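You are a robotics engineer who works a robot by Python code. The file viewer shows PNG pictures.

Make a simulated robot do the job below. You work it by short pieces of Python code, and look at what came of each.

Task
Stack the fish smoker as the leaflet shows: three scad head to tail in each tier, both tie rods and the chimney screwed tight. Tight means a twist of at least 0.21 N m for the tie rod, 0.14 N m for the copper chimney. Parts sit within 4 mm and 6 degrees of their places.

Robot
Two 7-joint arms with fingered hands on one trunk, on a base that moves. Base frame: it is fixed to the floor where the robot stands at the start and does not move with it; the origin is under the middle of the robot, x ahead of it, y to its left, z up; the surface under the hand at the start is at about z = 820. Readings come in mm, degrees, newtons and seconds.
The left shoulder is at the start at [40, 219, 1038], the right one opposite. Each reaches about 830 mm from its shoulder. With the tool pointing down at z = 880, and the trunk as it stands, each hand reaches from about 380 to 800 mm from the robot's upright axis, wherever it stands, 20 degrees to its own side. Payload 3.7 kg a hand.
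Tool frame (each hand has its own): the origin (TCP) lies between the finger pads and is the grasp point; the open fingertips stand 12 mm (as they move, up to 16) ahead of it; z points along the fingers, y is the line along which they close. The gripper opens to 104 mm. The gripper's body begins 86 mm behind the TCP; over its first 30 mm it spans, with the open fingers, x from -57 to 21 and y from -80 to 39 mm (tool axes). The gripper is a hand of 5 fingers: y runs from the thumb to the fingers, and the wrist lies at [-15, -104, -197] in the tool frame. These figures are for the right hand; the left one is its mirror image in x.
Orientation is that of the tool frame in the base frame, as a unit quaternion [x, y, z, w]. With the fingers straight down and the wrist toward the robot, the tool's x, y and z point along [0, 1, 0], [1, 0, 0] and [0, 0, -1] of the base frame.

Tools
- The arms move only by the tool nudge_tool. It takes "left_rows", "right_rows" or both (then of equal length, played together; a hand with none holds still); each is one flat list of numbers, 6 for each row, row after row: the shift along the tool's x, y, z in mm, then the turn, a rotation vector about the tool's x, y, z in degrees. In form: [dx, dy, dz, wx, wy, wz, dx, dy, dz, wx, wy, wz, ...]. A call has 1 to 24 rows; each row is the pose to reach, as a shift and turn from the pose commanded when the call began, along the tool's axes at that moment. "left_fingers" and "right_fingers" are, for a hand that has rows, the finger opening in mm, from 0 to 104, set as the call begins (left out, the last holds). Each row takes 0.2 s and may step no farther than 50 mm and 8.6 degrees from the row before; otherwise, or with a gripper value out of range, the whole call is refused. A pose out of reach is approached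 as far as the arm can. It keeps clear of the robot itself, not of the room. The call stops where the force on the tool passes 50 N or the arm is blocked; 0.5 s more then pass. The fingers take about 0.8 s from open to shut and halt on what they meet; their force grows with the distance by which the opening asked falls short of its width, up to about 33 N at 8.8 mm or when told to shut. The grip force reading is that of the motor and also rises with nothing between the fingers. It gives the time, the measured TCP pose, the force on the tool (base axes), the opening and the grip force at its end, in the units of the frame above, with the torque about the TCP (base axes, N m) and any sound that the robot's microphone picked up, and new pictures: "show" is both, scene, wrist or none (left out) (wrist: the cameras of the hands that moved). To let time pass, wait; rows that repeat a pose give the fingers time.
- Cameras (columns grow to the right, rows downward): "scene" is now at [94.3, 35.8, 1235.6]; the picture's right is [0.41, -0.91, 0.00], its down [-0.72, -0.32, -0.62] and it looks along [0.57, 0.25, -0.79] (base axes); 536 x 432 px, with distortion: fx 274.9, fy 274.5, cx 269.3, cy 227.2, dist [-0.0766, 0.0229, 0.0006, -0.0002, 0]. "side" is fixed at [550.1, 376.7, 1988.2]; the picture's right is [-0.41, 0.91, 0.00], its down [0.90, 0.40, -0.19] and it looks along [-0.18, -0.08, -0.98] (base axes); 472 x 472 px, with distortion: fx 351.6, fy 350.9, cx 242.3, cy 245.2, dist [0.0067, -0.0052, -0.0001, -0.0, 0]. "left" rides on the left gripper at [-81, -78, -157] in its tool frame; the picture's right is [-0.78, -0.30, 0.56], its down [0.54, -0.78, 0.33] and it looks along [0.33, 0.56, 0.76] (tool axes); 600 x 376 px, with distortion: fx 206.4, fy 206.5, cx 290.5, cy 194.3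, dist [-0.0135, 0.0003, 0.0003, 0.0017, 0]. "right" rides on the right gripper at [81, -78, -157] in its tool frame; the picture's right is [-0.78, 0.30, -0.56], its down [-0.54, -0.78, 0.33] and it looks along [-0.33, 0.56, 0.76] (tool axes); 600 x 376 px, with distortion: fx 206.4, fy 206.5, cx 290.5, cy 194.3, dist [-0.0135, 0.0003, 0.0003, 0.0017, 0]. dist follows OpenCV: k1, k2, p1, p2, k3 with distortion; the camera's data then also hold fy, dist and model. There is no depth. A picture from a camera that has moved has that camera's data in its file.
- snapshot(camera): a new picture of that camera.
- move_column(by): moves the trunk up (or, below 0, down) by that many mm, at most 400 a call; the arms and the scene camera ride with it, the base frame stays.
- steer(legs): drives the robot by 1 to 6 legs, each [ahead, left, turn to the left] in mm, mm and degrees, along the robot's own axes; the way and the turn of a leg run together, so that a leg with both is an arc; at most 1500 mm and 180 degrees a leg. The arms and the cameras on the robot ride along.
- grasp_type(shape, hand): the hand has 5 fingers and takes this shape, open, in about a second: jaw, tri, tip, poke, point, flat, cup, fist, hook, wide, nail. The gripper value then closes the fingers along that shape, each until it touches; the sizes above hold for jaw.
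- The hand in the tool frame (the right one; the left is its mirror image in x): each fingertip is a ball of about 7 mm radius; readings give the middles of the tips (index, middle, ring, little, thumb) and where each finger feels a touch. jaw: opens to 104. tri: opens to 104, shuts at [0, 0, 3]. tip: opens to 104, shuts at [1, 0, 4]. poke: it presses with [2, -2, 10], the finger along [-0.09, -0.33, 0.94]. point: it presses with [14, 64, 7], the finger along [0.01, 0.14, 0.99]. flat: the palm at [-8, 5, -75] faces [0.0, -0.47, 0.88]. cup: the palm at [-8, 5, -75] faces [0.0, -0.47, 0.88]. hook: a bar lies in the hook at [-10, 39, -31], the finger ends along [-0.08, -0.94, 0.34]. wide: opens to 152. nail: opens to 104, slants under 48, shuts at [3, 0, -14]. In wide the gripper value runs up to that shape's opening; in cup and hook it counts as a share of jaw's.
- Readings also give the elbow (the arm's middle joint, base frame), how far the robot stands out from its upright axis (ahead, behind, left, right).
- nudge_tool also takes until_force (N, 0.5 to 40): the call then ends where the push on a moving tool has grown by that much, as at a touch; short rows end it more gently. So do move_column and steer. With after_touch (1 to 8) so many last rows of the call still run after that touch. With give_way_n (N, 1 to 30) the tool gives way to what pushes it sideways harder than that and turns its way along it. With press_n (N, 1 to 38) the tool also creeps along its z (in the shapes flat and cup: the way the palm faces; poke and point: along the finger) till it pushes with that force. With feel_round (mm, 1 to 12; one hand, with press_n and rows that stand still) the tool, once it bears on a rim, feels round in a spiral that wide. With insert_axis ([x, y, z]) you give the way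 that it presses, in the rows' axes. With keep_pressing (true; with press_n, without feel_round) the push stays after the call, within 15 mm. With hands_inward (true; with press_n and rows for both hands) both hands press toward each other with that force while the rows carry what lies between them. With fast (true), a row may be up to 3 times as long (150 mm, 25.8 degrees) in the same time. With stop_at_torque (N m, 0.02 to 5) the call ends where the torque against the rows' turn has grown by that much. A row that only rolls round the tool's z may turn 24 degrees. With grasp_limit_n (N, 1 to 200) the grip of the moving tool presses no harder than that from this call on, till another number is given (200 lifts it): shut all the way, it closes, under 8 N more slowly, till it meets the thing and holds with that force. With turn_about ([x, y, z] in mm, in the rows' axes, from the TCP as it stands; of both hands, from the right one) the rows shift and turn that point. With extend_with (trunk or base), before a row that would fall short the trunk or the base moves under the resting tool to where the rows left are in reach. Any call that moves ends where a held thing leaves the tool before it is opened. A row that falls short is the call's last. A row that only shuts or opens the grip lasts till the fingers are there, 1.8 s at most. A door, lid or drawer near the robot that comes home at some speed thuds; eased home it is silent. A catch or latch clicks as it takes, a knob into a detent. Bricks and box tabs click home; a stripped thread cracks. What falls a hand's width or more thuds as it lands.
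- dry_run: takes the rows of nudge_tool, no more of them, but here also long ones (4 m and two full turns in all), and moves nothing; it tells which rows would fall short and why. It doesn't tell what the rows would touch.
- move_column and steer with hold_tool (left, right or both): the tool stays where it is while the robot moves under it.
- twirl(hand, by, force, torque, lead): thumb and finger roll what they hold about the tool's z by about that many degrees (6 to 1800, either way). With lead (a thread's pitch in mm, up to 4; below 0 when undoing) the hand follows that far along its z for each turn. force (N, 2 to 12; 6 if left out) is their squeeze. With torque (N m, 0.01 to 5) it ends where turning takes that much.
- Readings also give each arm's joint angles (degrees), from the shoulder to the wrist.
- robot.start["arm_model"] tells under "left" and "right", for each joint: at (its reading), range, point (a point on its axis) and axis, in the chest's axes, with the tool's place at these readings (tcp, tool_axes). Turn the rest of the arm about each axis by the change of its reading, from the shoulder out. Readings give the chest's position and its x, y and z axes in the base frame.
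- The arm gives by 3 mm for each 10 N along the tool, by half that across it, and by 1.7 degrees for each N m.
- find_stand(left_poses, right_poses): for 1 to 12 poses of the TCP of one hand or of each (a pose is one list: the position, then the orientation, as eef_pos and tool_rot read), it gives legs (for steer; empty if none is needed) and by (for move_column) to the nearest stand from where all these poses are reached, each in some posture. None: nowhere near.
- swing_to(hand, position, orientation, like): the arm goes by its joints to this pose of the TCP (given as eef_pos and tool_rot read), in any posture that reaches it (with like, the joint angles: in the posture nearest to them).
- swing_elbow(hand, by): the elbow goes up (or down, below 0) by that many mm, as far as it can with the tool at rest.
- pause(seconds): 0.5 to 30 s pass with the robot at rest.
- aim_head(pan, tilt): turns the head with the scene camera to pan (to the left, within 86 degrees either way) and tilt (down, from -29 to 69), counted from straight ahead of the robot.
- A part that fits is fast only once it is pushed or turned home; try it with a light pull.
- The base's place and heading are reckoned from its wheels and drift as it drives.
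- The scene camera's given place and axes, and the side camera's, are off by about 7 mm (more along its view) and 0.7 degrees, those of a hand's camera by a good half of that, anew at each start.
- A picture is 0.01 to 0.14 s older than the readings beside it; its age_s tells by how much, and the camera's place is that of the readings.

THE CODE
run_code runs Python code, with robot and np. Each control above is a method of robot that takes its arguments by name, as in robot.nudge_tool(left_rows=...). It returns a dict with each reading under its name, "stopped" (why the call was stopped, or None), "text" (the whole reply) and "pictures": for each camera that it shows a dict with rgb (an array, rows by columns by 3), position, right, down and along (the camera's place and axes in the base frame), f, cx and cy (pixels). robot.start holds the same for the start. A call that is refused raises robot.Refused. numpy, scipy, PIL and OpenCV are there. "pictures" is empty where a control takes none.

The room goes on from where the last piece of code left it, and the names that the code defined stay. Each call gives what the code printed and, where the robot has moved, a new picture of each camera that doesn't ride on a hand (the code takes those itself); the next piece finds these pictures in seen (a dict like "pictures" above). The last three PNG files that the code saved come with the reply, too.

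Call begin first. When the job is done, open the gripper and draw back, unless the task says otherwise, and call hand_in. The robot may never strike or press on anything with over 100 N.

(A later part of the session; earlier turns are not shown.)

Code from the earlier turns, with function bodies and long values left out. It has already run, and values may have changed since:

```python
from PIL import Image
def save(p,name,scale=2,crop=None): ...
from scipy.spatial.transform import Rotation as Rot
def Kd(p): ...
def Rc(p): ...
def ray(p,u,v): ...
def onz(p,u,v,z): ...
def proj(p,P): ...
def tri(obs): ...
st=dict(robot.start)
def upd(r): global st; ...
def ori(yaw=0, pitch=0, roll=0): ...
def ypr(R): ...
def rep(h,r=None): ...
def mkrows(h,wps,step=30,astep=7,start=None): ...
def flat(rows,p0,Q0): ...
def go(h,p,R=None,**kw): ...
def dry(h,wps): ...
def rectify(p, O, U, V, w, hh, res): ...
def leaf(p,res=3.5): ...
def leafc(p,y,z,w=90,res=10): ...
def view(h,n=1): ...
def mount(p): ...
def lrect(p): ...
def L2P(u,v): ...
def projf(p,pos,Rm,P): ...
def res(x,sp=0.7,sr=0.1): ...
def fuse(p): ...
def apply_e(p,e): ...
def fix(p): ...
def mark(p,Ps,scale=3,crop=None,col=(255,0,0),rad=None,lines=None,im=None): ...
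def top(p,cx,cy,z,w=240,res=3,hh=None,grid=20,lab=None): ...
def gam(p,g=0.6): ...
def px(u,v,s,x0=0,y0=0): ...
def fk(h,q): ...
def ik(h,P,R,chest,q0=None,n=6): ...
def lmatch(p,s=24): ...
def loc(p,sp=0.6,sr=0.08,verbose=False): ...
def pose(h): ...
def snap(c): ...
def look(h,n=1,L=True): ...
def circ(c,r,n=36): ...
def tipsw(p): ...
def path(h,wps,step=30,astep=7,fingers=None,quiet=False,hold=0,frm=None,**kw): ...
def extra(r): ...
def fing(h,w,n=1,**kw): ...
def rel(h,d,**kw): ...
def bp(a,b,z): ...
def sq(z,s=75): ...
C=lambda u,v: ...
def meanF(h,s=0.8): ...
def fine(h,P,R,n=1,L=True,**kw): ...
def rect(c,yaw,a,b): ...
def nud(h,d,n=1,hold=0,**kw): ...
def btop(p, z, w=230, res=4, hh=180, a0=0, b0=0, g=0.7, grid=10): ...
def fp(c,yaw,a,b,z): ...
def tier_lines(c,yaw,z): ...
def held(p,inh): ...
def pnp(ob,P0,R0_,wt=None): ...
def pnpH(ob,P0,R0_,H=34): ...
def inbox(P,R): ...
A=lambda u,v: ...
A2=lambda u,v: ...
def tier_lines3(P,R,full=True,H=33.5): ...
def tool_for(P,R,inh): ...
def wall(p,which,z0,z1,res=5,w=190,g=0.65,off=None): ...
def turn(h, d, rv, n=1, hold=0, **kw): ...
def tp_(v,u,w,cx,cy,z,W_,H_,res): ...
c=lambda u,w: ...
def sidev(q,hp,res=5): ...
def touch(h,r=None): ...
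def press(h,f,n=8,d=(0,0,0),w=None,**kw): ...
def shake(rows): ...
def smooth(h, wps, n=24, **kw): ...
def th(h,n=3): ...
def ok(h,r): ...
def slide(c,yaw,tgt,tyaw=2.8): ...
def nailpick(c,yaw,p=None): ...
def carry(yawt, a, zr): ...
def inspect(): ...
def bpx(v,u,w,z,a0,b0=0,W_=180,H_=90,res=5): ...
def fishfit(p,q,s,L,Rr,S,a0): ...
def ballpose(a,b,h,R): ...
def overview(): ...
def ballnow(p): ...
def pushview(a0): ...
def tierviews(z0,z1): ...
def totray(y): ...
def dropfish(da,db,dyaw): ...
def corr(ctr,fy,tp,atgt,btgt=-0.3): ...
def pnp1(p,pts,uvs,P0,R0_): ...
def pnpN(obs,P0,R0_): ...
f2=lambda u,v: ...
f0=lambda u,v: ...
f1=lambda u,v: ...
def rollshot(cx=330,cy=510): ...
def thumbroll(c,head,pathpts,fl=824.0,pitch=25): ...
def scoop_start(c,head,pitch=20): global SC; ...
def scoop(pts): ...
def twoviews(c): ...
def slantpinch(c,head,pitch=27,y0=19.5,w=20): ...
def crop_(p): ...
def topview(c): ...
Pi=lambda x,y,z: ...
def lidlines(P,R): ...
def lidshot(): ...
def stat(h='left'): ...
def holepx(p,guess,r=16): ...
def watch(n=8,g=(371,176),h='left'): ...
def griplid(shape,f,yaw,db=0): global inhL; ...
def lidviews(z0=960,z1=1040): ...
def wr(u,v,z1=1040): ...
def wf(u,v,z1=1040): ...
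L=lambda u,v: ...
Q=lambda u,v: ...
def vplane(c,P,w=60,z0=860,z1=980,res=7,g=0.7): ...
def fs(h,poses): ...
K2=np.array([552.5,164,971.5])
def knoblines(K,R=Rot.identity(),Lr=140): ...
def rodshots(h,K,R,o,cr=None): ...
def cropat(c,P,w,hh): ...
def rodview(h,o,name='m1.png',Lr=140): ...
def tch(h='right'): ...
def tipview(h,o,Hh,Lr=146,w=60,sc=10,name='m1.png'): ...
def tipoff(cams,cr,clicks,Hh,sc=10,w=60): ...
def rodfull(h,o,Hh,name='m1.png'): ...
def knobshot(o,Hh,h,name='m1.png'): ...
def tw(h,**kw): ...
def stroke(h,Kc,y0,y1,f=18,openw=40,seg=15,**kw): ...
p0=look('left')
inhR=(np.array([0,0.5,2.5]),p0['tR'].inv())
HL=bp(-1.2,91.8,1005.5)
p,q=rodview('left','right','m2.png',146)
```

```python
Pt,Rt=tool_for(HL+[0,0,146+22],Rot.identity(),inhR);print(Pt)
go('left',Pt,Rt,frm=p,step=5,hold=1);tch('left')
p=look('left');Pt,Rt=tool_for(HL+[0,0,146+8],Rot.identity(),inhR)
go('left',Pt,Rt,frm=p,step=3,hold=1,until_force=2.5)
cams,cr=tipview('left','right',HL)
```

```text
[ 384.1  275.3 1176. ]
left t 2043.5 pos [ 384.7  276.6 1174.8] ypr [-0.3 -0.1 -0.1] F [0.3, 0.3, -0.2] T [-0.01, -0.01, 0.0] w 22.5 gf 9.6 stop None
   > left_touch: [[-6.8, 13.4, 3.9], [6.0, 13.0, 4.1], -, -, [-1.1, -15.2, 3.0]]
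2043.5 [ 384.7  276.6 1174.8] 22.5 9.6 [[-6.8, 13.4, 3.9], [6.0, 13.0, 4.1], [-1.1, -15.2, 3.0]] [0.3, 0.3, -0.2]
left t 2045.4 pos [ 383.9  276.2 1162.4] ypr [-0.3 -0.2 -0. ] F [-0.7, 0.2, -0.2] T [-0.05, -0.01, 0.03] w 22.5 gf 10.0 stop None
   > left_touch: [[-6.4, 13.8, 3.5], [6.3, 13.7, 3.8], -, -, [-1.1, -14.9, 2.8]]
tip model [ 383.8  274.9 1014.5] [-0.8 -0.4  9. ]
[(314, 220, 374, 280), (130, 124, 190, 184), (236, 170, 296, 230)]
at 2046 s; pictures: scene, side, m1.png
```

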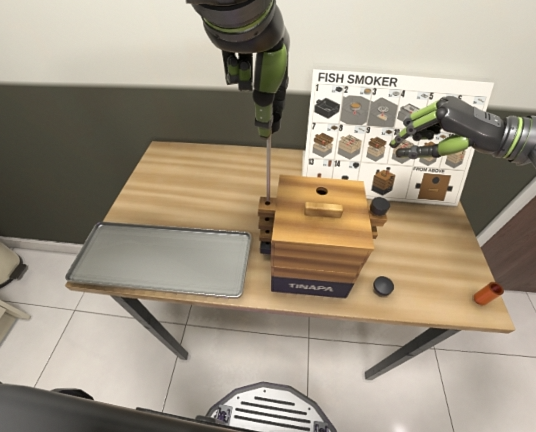

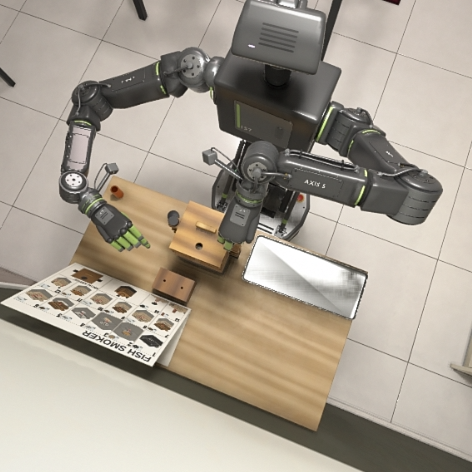

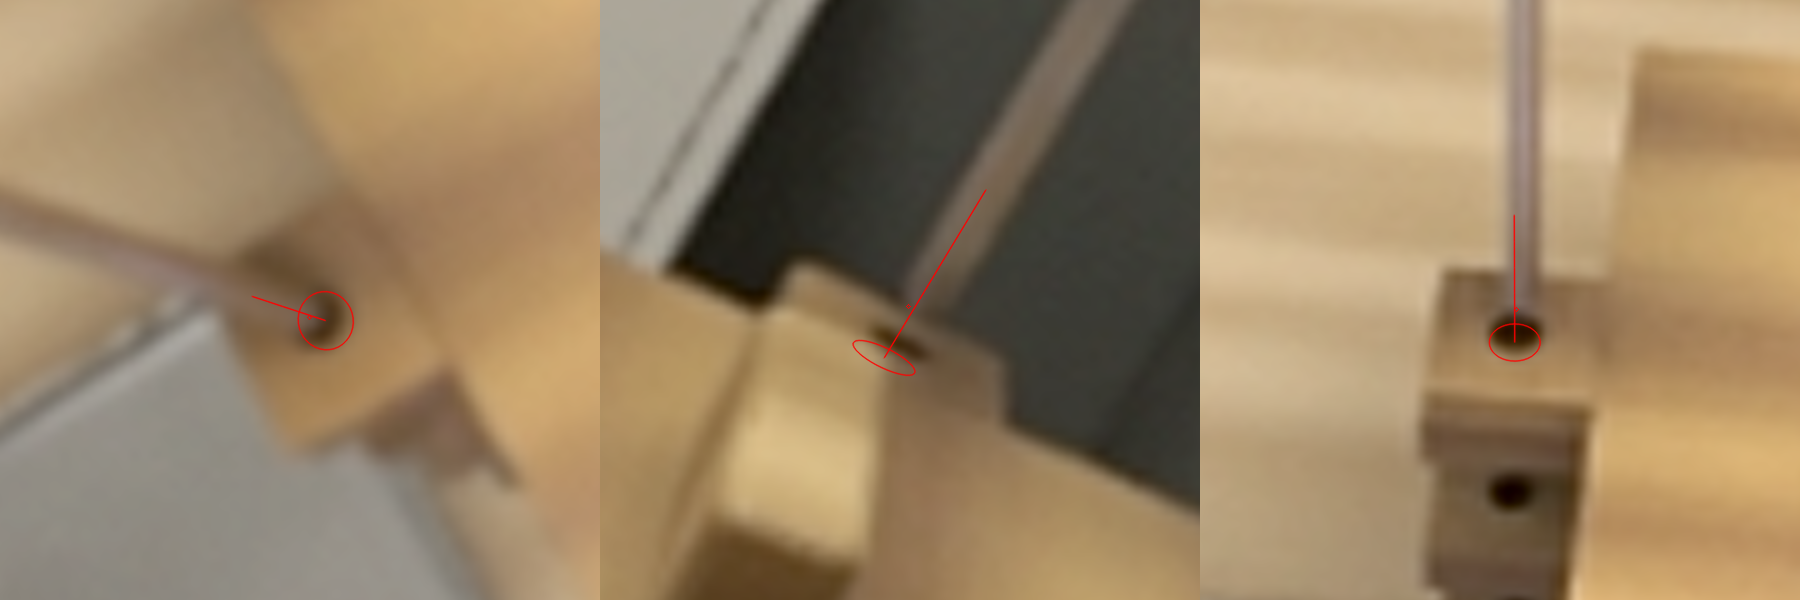

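```python
d=tipoff(cams,cr,{1:((899,344),(930,293),(1090,30)),2:((1516,331),(1524,300),(1525,20)),0:((322,322),(270,305),(10,212))},HL);print(d)
nud('left',[-d[0]+0.3,-d[1]+0.2,-2],n=3,hold=2)
cams,cr=tipview('left','right',HL,name='m2.png')
r=nud('left',[0,0,-12],n=8,until_force=2);tch('left')
if not r['stopped']:
    r=nud('left',[0,0,-22],n=8,until_force=2);tch('left')
p,q,s=rodfull('left','right',HL)
```

```text
1 n [ 1.  -0.1 -0. ] off 0.01
2 n [ 0.1 -1.  -0. ] off 1.34
0 n [ 0.7 -0.7 -0. ] off -0.22
[-0.5 -1. ]
tip model [ 384.4  275.8 1012.5] [-0.2  0.5  7. ]
[(314, 220, 374, 280), (130, 124, 190, 184), (236, 170, 296, 230)]
2050.8 [ 385.3  275.6 1148.9] 23.4 9.8 [[-7.3, 13.9, 3.9], [6.8, 12.8, 5.1], [-0.2, -15.4, 2.7]] [0.2, 0.4, -0.7]
2052.7 [ 385.   276.2 1126.2] 23.4 10.1 [[-6.3, 14.3, 3.8], [5.4, 12.8, 4.0], [-0.1, -14.8, 3.1]] [-0.7, 0.2, 0.1]
knob model [ 385.   276.4 1124.7] [  0.3   1.  119.2]
at 2054 s; pictures: scene, side, m2.png, m1.png
```

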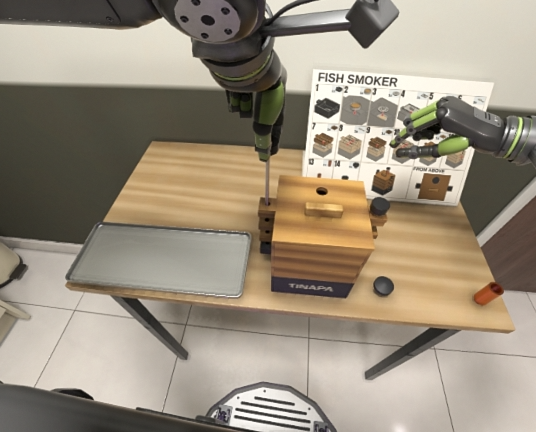

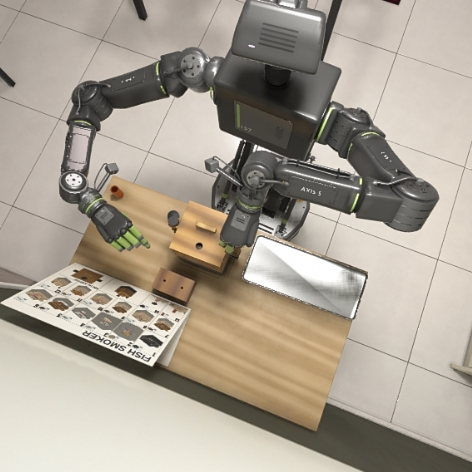

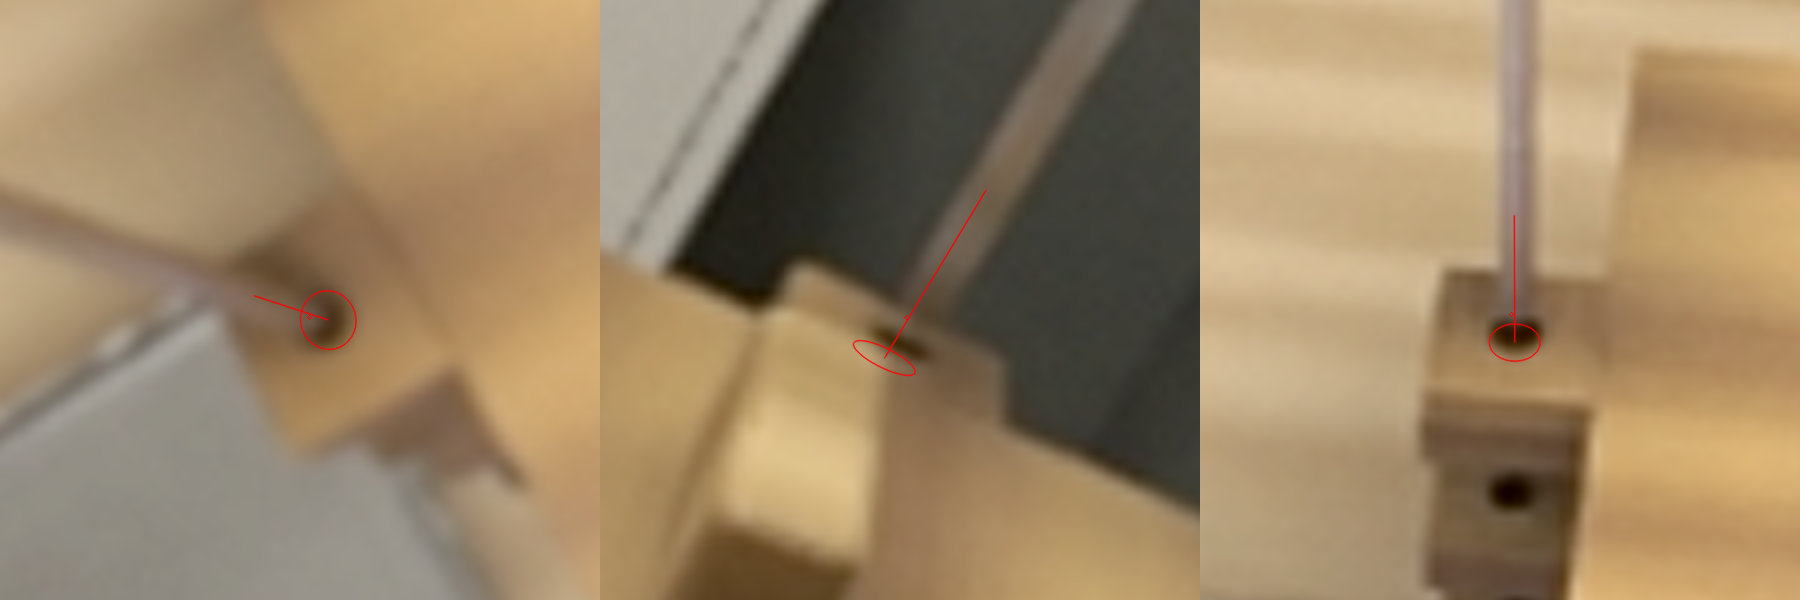

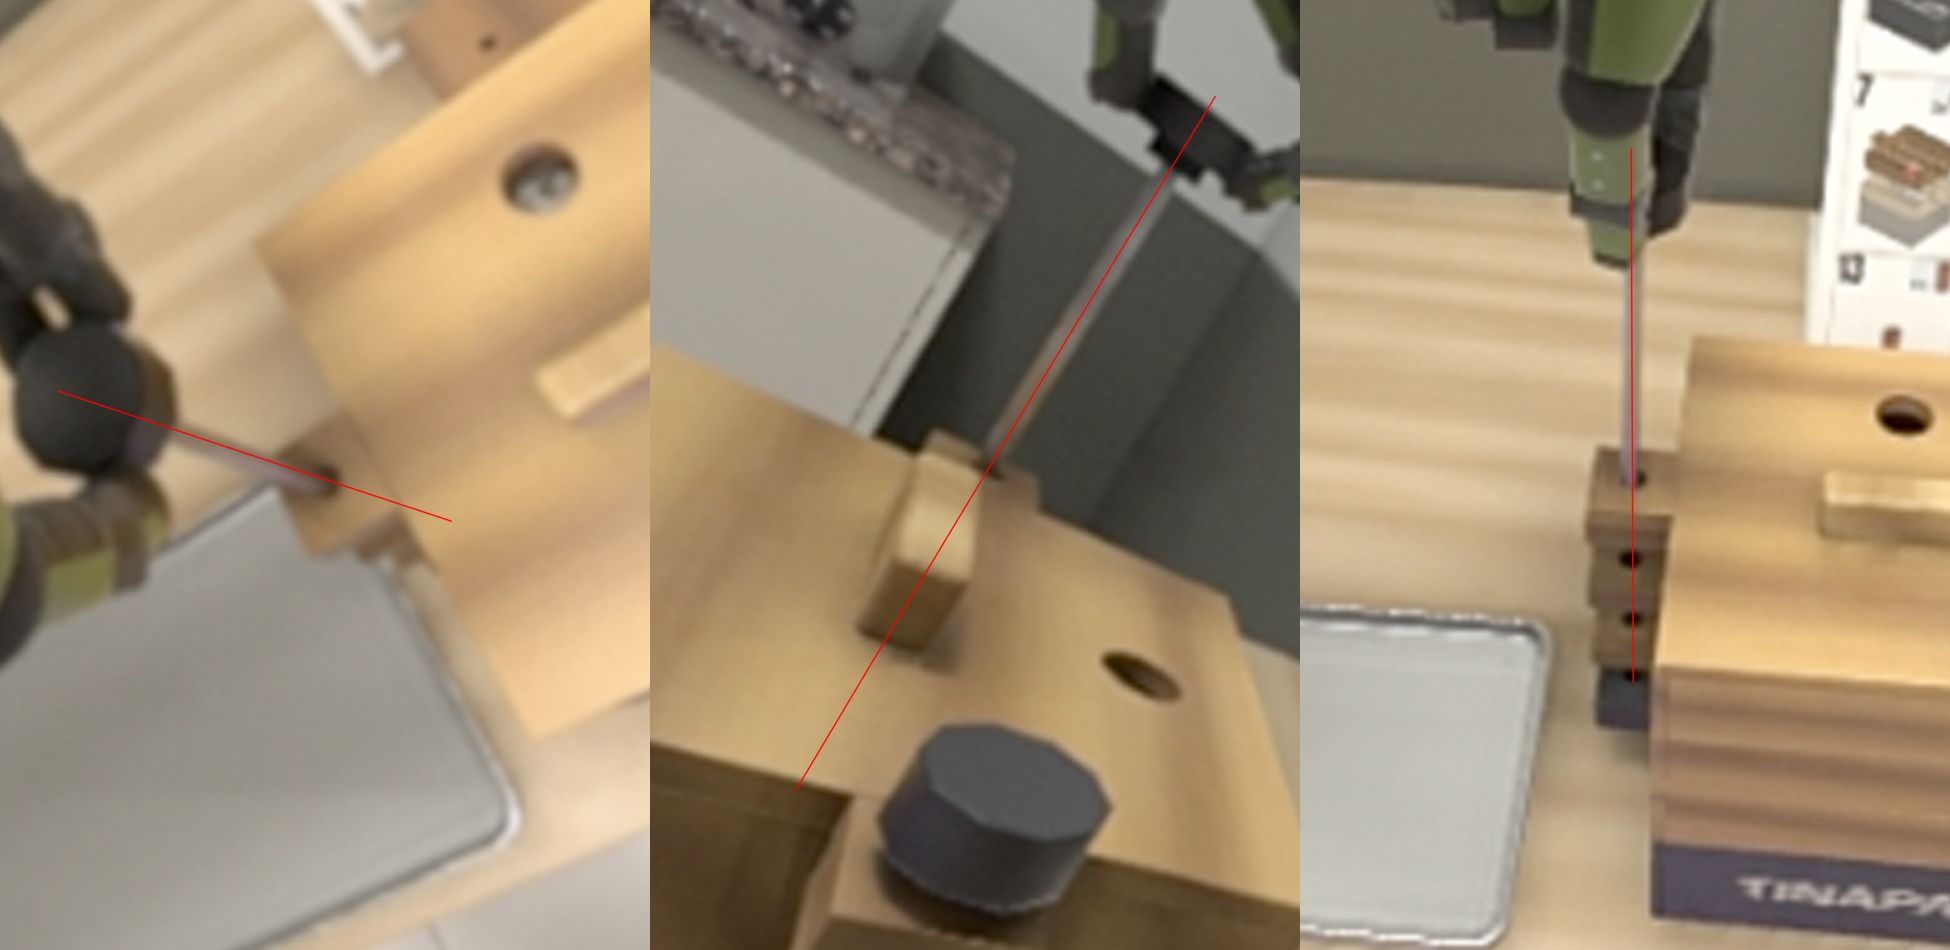

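```python
for k in range(4):
    p=look('left');K,R=held(p,inhR);e=HL+[0.3,0.6,0]-K;print('off',e.round(1))
    r=nud('left',[np.clip(e[0],-1.5,1.5)*0.7,np.clip(e[1],-1.5,1.5)*0.7,-26.5],n=9,until_force=2);tch('left')
    if r['stopped']: break
p,q,s=rodfull('left','right',HL)
```

```text
off [   0.1   -0.4 -119.1]
2056.5 [ 384.6  275.2 1098.8] 22.7 9.1 [[-6.7, 14.0, 3.6], [6.0, 13.7, 3.3], [-0.7, -15.1, 2.0]] [-0.2, 0.7, -0.4]
off [ -0.2   0.6 -91.8]
2059.2 [ 385.2  276.7 1073.3] 22.7 9.9 [[-7.3, 14.3, 4.8], [5.4, 12.9, 4.3], [-0.9, -15.1, 3.5]] [0.2, -0.6, 0.3]
off [ -0.5  -0.2 -66.1]
2061.8 [ 384.1  275.4 1046.4] 22.7 9.9 [[-6.8, 13.4, 4.4], [6.6, 13.3, 4.4], [-0.9, -15.2, 2.8]] [0.3, 0.3, -1.1]
off [ -0.3   0.4 -39.3]
   > stopped in row 9 (left hand): the force on the tool changed by as much as was asked; the commanded pose now lies on the row's line, as far along as the tool got
2064.6 [ 386.8  276.2 1026.2] 22.8 10.9 [[-7.5, 14.6, 4.8], [7.2, 13.2, 3.7], [-1.2, -14.1, 2.7]] [2.3, 1.8, -0.6]
knob model [ 386.2  276.7 1024.4] [ 1.6  1.4 18.9]
at 2066 s; pictures: scene, side, m1.png
```

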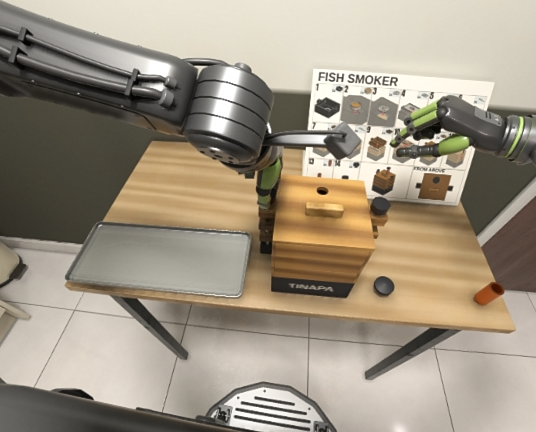

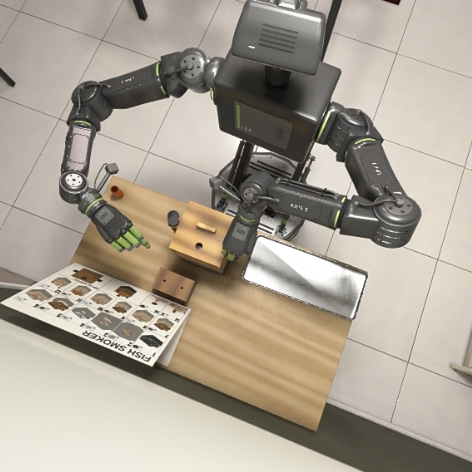

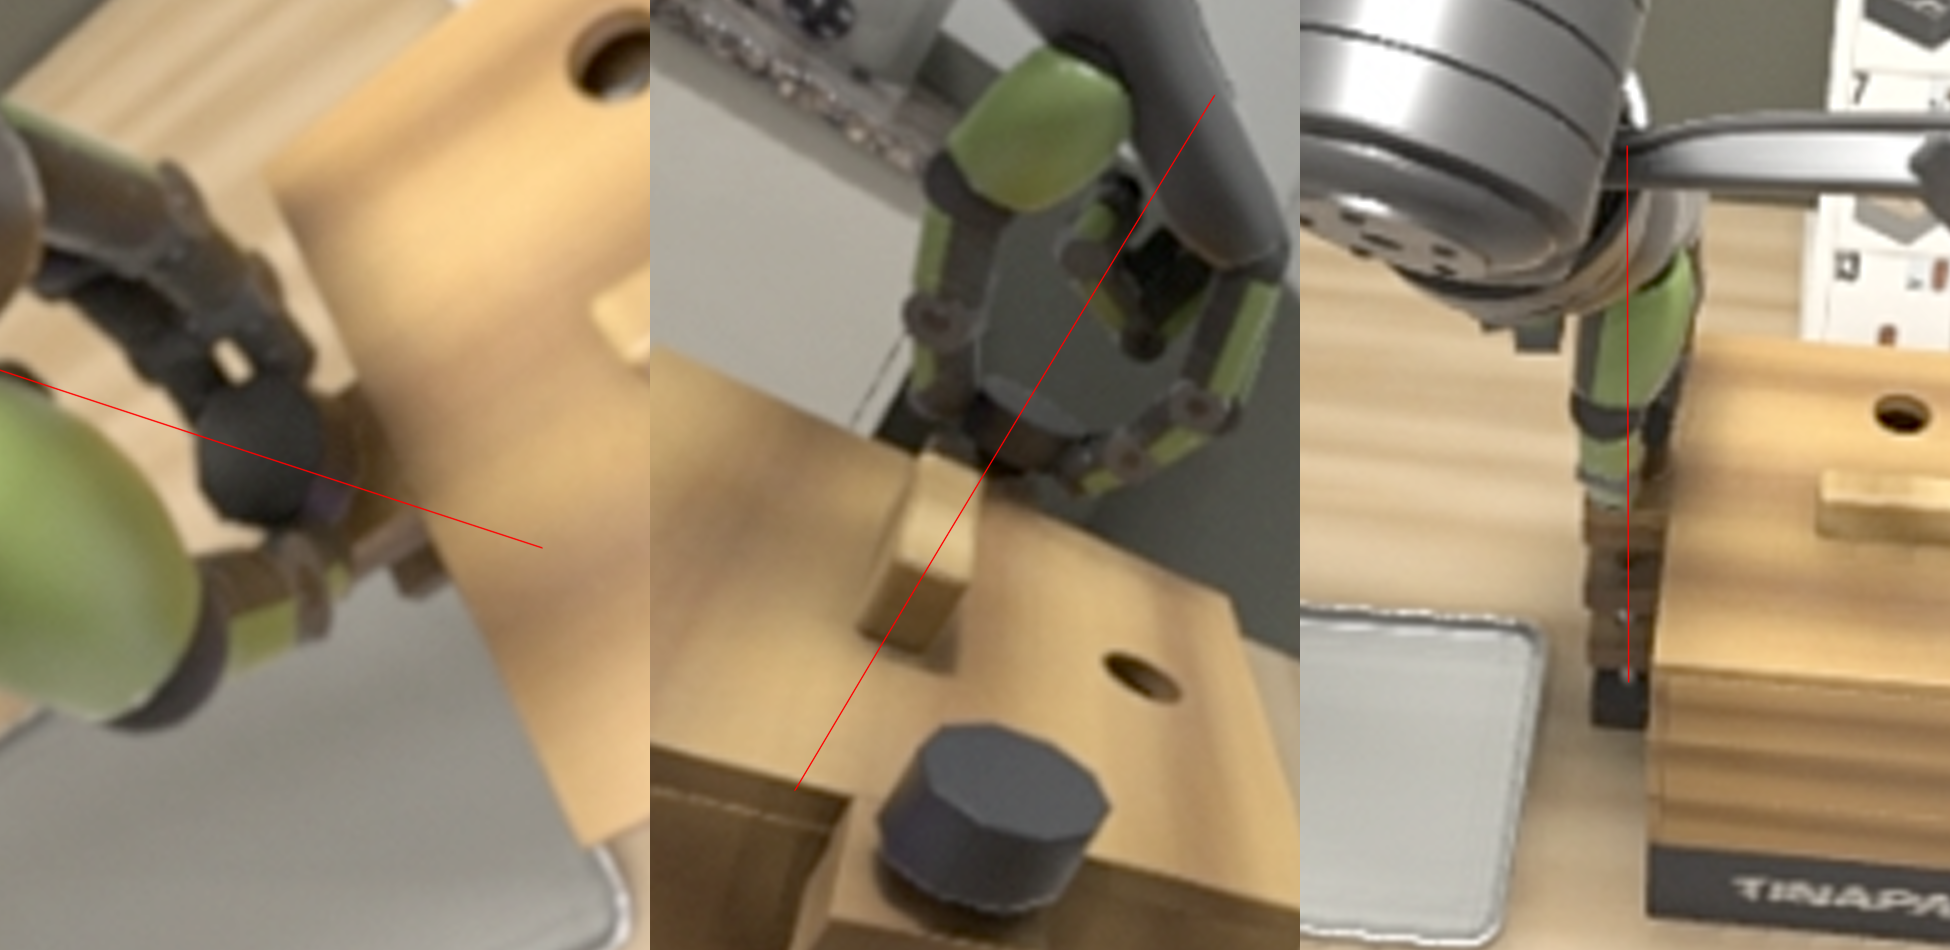

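```python
r=nud('left',[0,0,-4],n=6,until_force=2.5);tch('left')
fing('left',44,2)
nud('left',[0,0,45],n=4)
upd(robot.grasp_type(shape='tip',hand='left'));fing('left',44)
go('right',(530,110,1052),ori(92,50),hold=1)
q,p,s=knobshot('right',HL,'left','m2.png')
KL=np.array([385.8,276.2,1023.0])
p=fine('left',KL+[0,0,25],ori(0))
go('left',KL+[0,0,2.2],ori(0),frm=p,step=6,hold=1)
r=tw('left',by=360,force=6,torque=0.09,lead=1.5)
q,p,s=knobshot('right',HL,'left')
```

```text
> stopped in row 4 (left hand): the force on the tool changed by as much as was asked; the commanded pose now lies on the row's line, as far along as the tool got
2066.9 [ 386.8  276.  1025.7] 23.8 13.8 [[-6.4, 14.9, 2.8], [6.9, 12.6, 4.1], [-0.7, -13.8, 3.7]] [1.1, 1.4, -0.5]
left t 2068.6 pos [ 384.6  275.4 1027.2] ypr [-0.3 -0.2 -0. ] F [0.1, -0.8, -0.5] T [0.04, -0.01, -0.02] w 44.7 gf 0.1 stop None
   > left_mean force: [0.59, 0.62, 0.21]
   > right_mean force: [0.17, 0.22, -0.03]
left t 2073.1 pos [ 384.   277.2 1070. ] ypr [-0.3 -0.   0. ] F [0.1, -0.7, -0.4] T [-0.01, -0.01, 0.01] w 42.3 gf 0.0 stop None
   > left_mean force: [0.06, 0.06, -0.05]
   > right_mean force: [0.07, 0.28, -0.17]
right t 2074.4 pos [ 526.8  109.4 1053.6] ypr [91.9 49.9  0. ] F [0.7, -1.0, 1.1] T [0.01, 0.01, -0.04] w 3.6 gf 0.0 stop None
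at [ 385.7  275.6 1047.4] [ 0.1  0.2 -0.4]
left t 2078.4 pos [ 386.5  277.2 1024.9] ypr [0.  0.1 0.2] F [0.1, -0.3, 0.0] T [0.01, -0.03, -0.02] w 44.1 gf 0.0 stop None
left t 2103.6 pos [ 386.6  277.8 1023.6] ypr [0.  0.1 0.1] F [-0.1, 0.0, -0.5] T [0.01, -0.03, 0.04] w 33.7 gf 0.0 stop None
   > fingers rolled: 359.0
   > strokes: 11
at 2105 s; pictures: scene, side, m2.png, m1.png
```

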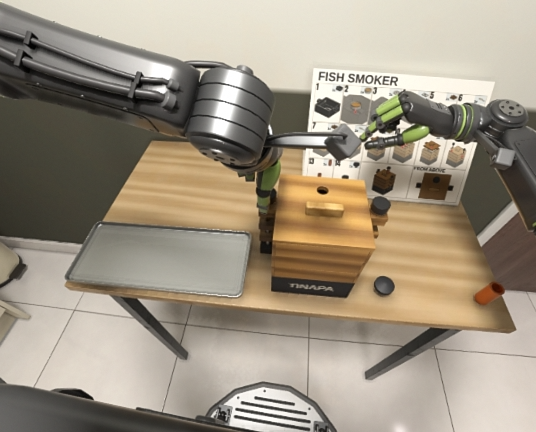

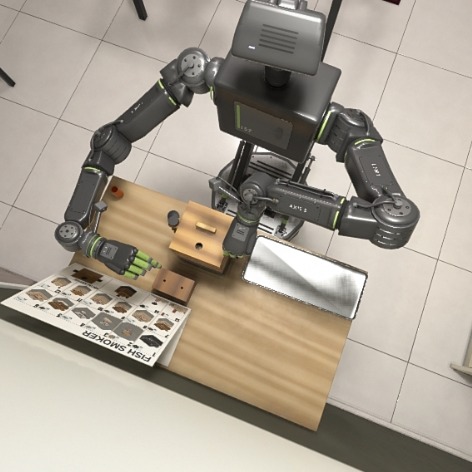

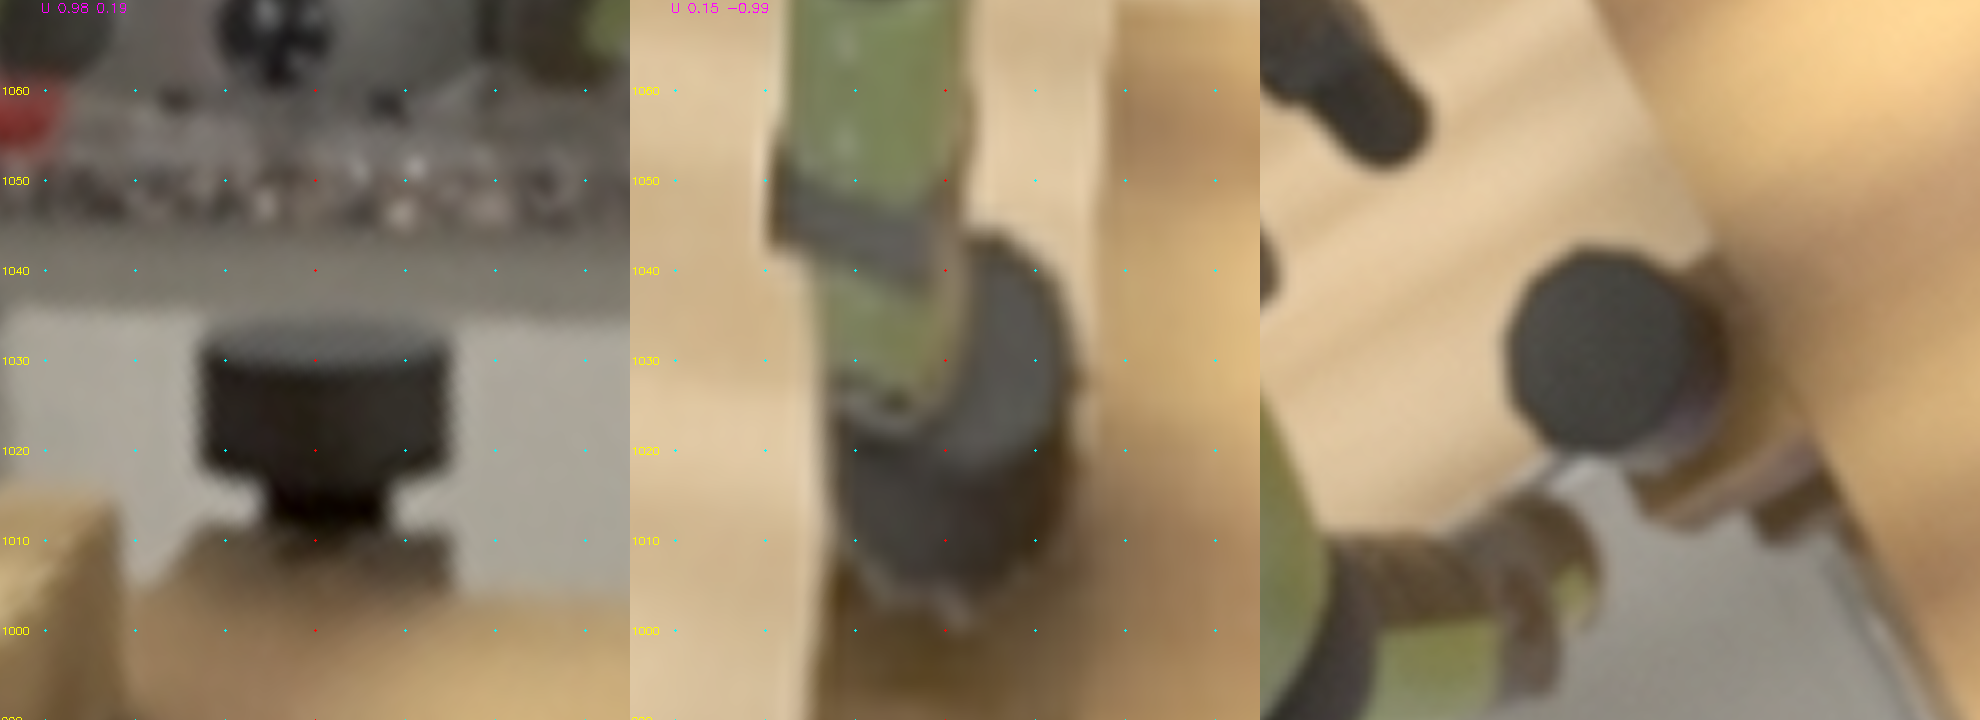

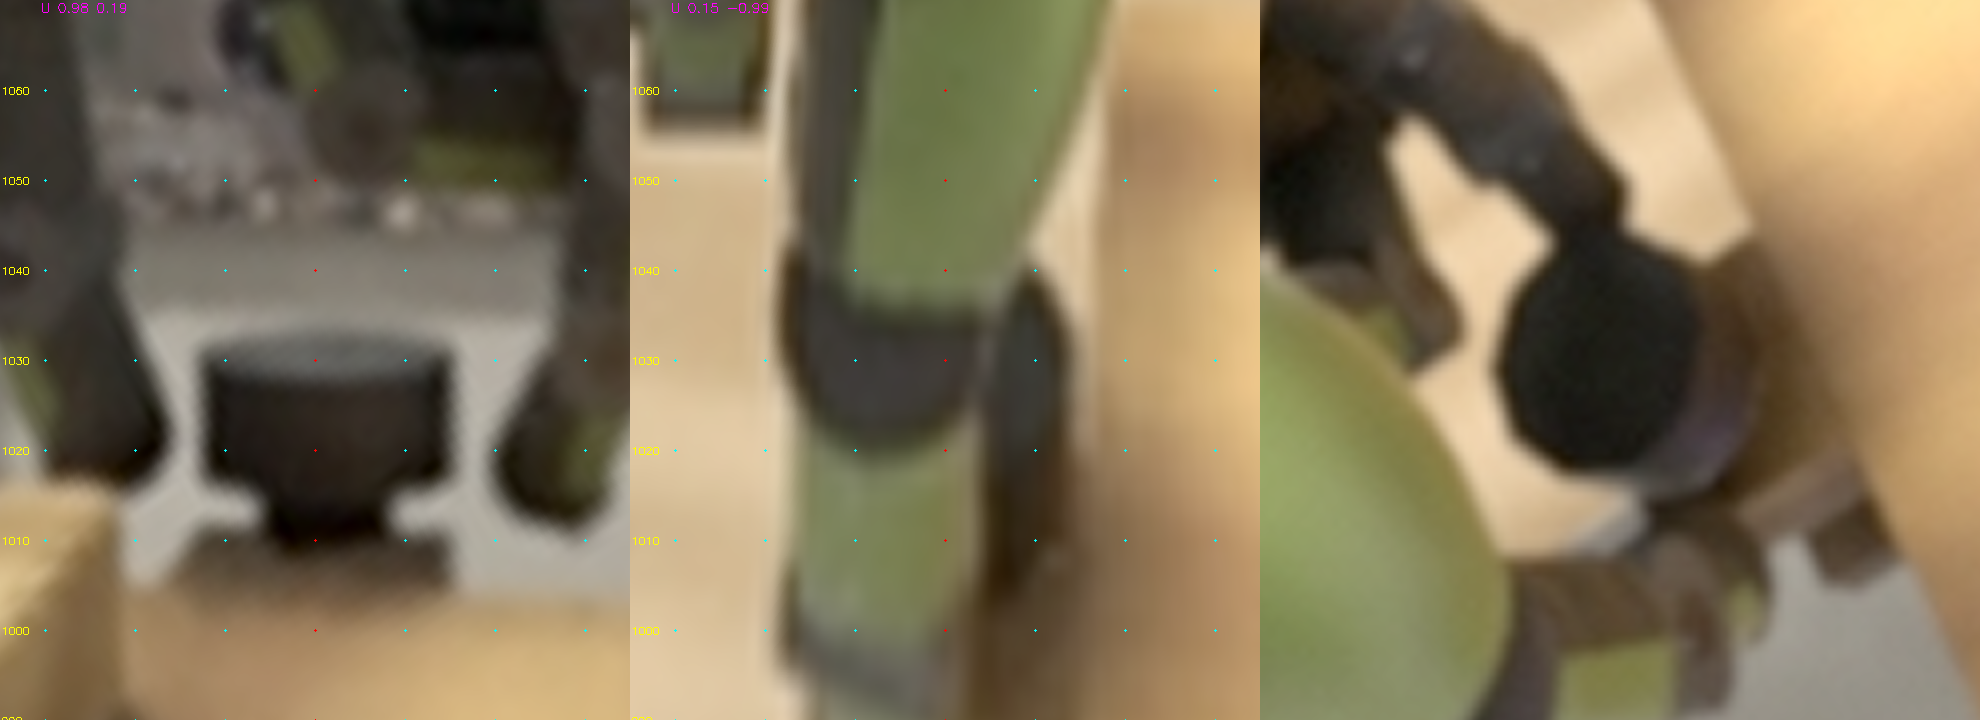

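```python
r=tw('left',by=540,force=6,torque=0.09,lead=1.2)
q,p,s=knobshot('right',HL,'left')
Image.fromarray(wall(q,'right',850,1030,res=6,w=190)).save('m2.png')
```

```text
left t 2138.8 pos [ 387.1  276.8 1022.1] ypr [0.  0.1 0.1] F [0.7, 0.2, 0.8] T [0.01, 0.0, 0.0] w 35.3 gf 0.1 stop None
   > fingers rolled: 539.0
   > strokes: 16
at 2140 s; pictures: scene, side, m1.png, m2.png
```

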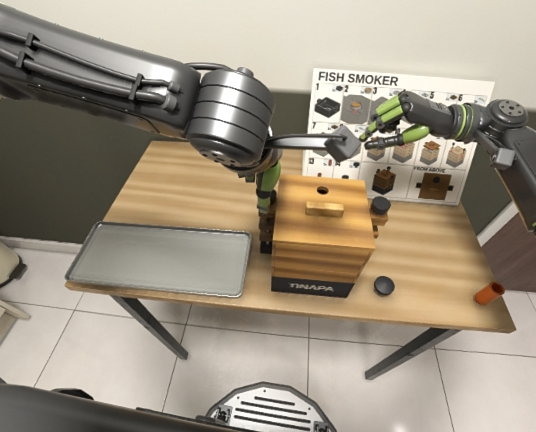

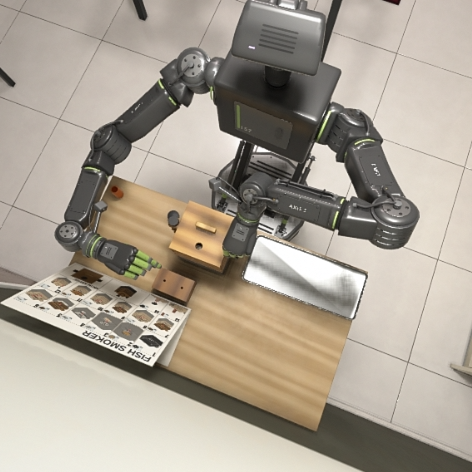

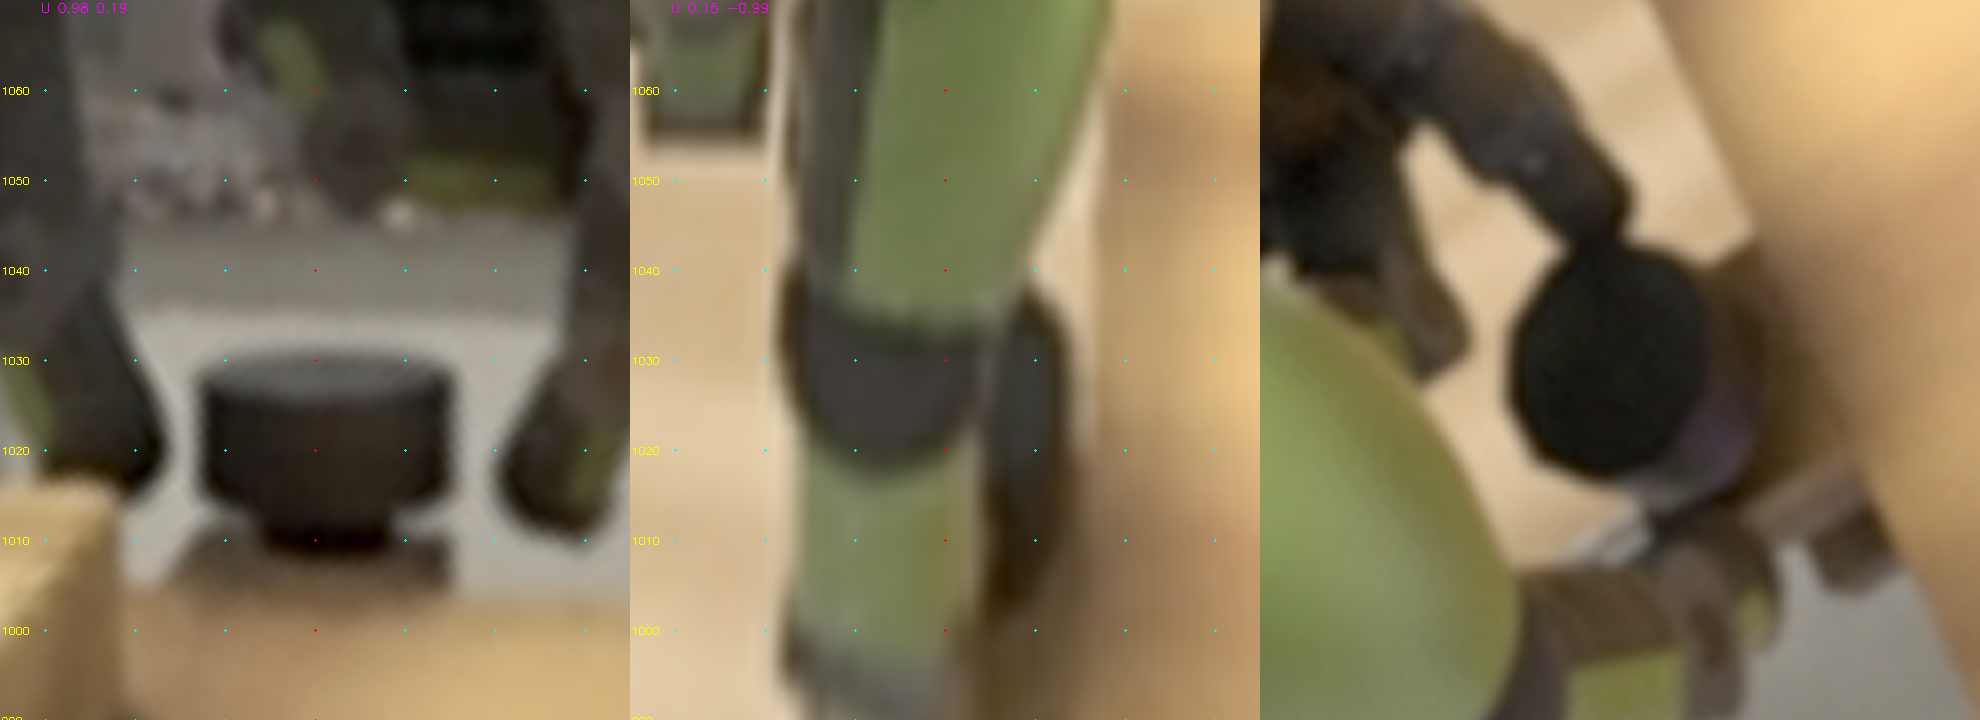

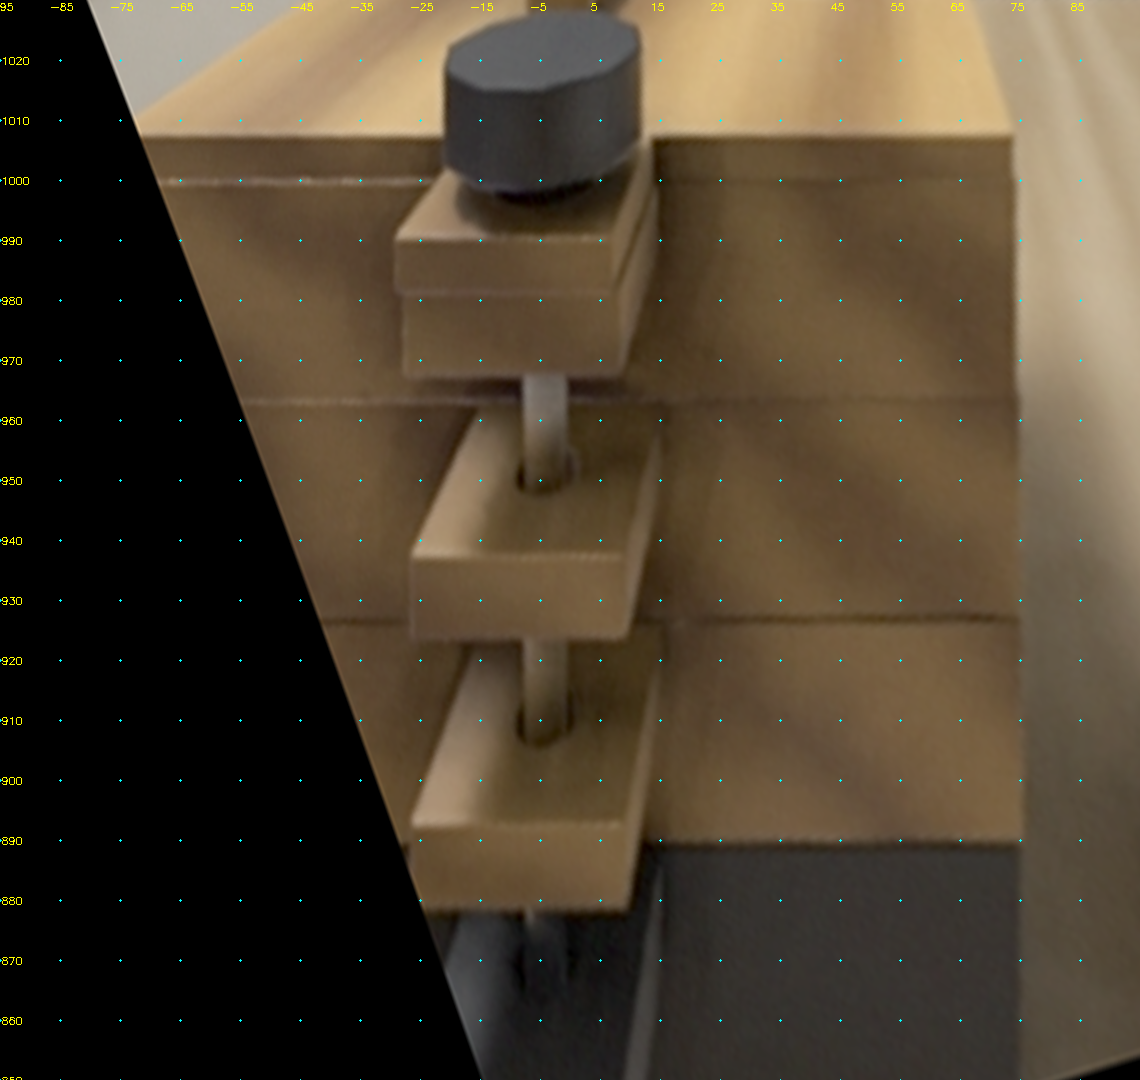

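```python
def mT(h,n=4):
    T=[]
    for i in range(n): upd(robot.pause(seconds=0.5));T.append(st[h+'_wrist_torque'])
    return np.mean(T,0)
def tighten(h,Kc,y0,y1,Tmax,f=18,seg=10,openw=40,nT=2,fineT=0.06):
    q=look(h);go(h,Kc,ori(y0),frm=q,step=10,astep=8,hold=1,quiet=True)
    q=look(h)
    if np.linalg.norm(q['tp']-Kc)>0.9: go(h,Kc,ori(y0),frm=q,hold=1,quiet=True)
    T0=mT(h,3)[2]
    r=upd(robot.nudge_tool(**{h+'_rows':[0.]*18,h+'_fingers':0.},grasp_limit_n=f))
    y=y0;log=[];T=0;done=False
    while y>y1+0.5:
        d=min(seg if T<Tmax-fineT else seg/2.5,y-y1)
        r=turn(h,[0,0,0],[0,0,-d],n=3,hold=1);y-=d
        Ts=[st[h+'_wrist_torque'][2]]
        for i in range(nT): upd(robot.pause(seconds=0.5));Ts.append(st[h+'_wrist_torque'][2])
        T=np.mean(Ts);log.append((round(y),round(float(T),3)))
        if r['stopped']: break
        if T>=Tmax:
            T=mT(h,6)[2];log.append(('mean',round(float(T),3)))
            if T>=Tmax-0.005: done=True;break
    print(h,st['time_s'],'T0',round(T0,3),log,'F',st[h+'_wrist_force'],[x for x in (st.get(h+'_touch') or []) if x is not None],st[h+'_finger_force'],r['stopped'])
    upd(robot.nudge_tool(**{h+'_rows':[0.]*12,h+'_fingers':float(openw)}))
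    return done
dry('left',[(KL,ori(15)),(KL,ori(-45))])
KLc=np.array([386.0,276.3,1023.0])
for k in range(3):
    if tighten('left',KLc,15,-45,0.09): break
q,p,s=knobshot('right',HL,'left')
Image.fromarray(wall(q,'right',850,1030,res=6,w=190)).save('m2.png')
```

```text
every row is in reach
left fingertips at the last pose, as now bent (base frame): [[403.0, 253.0, 1019.0], [389.0, 280.0, 1071.0], [398.0, 294.0, 1078.0], [406.0, 303.0, 1085.0], [367.0, 289.0, 1021.0]]
left 2163.5 T0 0.003 [(5, 0.017), (-5, 0.037), (-9, 0.033), (-13, 0.01), (-23, 0.037), (-27, 0.037), (-31, 0.027), (-41, 0.03), (-45, 0.033)] F [0.3, -0.2, 1.1] [[1.1, 14.8, 3.7], [1.5, -15.3, 2.2]] 18.1 None
left 2194.4 T0 0.0 [(5, 0.023), (-5, 0.043), (-9, 0.013), (-19, 0.037), (-23, 0.037), (-27, 0.037), (-31, 0.047), (-35, 0.057), (-39, 0.063), (-43, 0.037), (-45, 0.047)] F [3.0, 1.3, -0.1] [[-1.4, 16.9, 3.7], [-2.3, -13.2, 2.6]] 18.1 None
left 2218.9 T0 0.003 [(5, 0.013), (-5, 0.03), (-9, 0.013), (-19, 0.043), (-23, 0.007), (-33, -0.007), (-43, 0.067), (-45, 0.083)] F [2.1, -2.6, -0.1] [[0.1, 15.2, 3.8], [0.5, -15.0, 1.8]] 18.0 None
at 2221 s; pictures: scene, side, m1.png, m2.png
```

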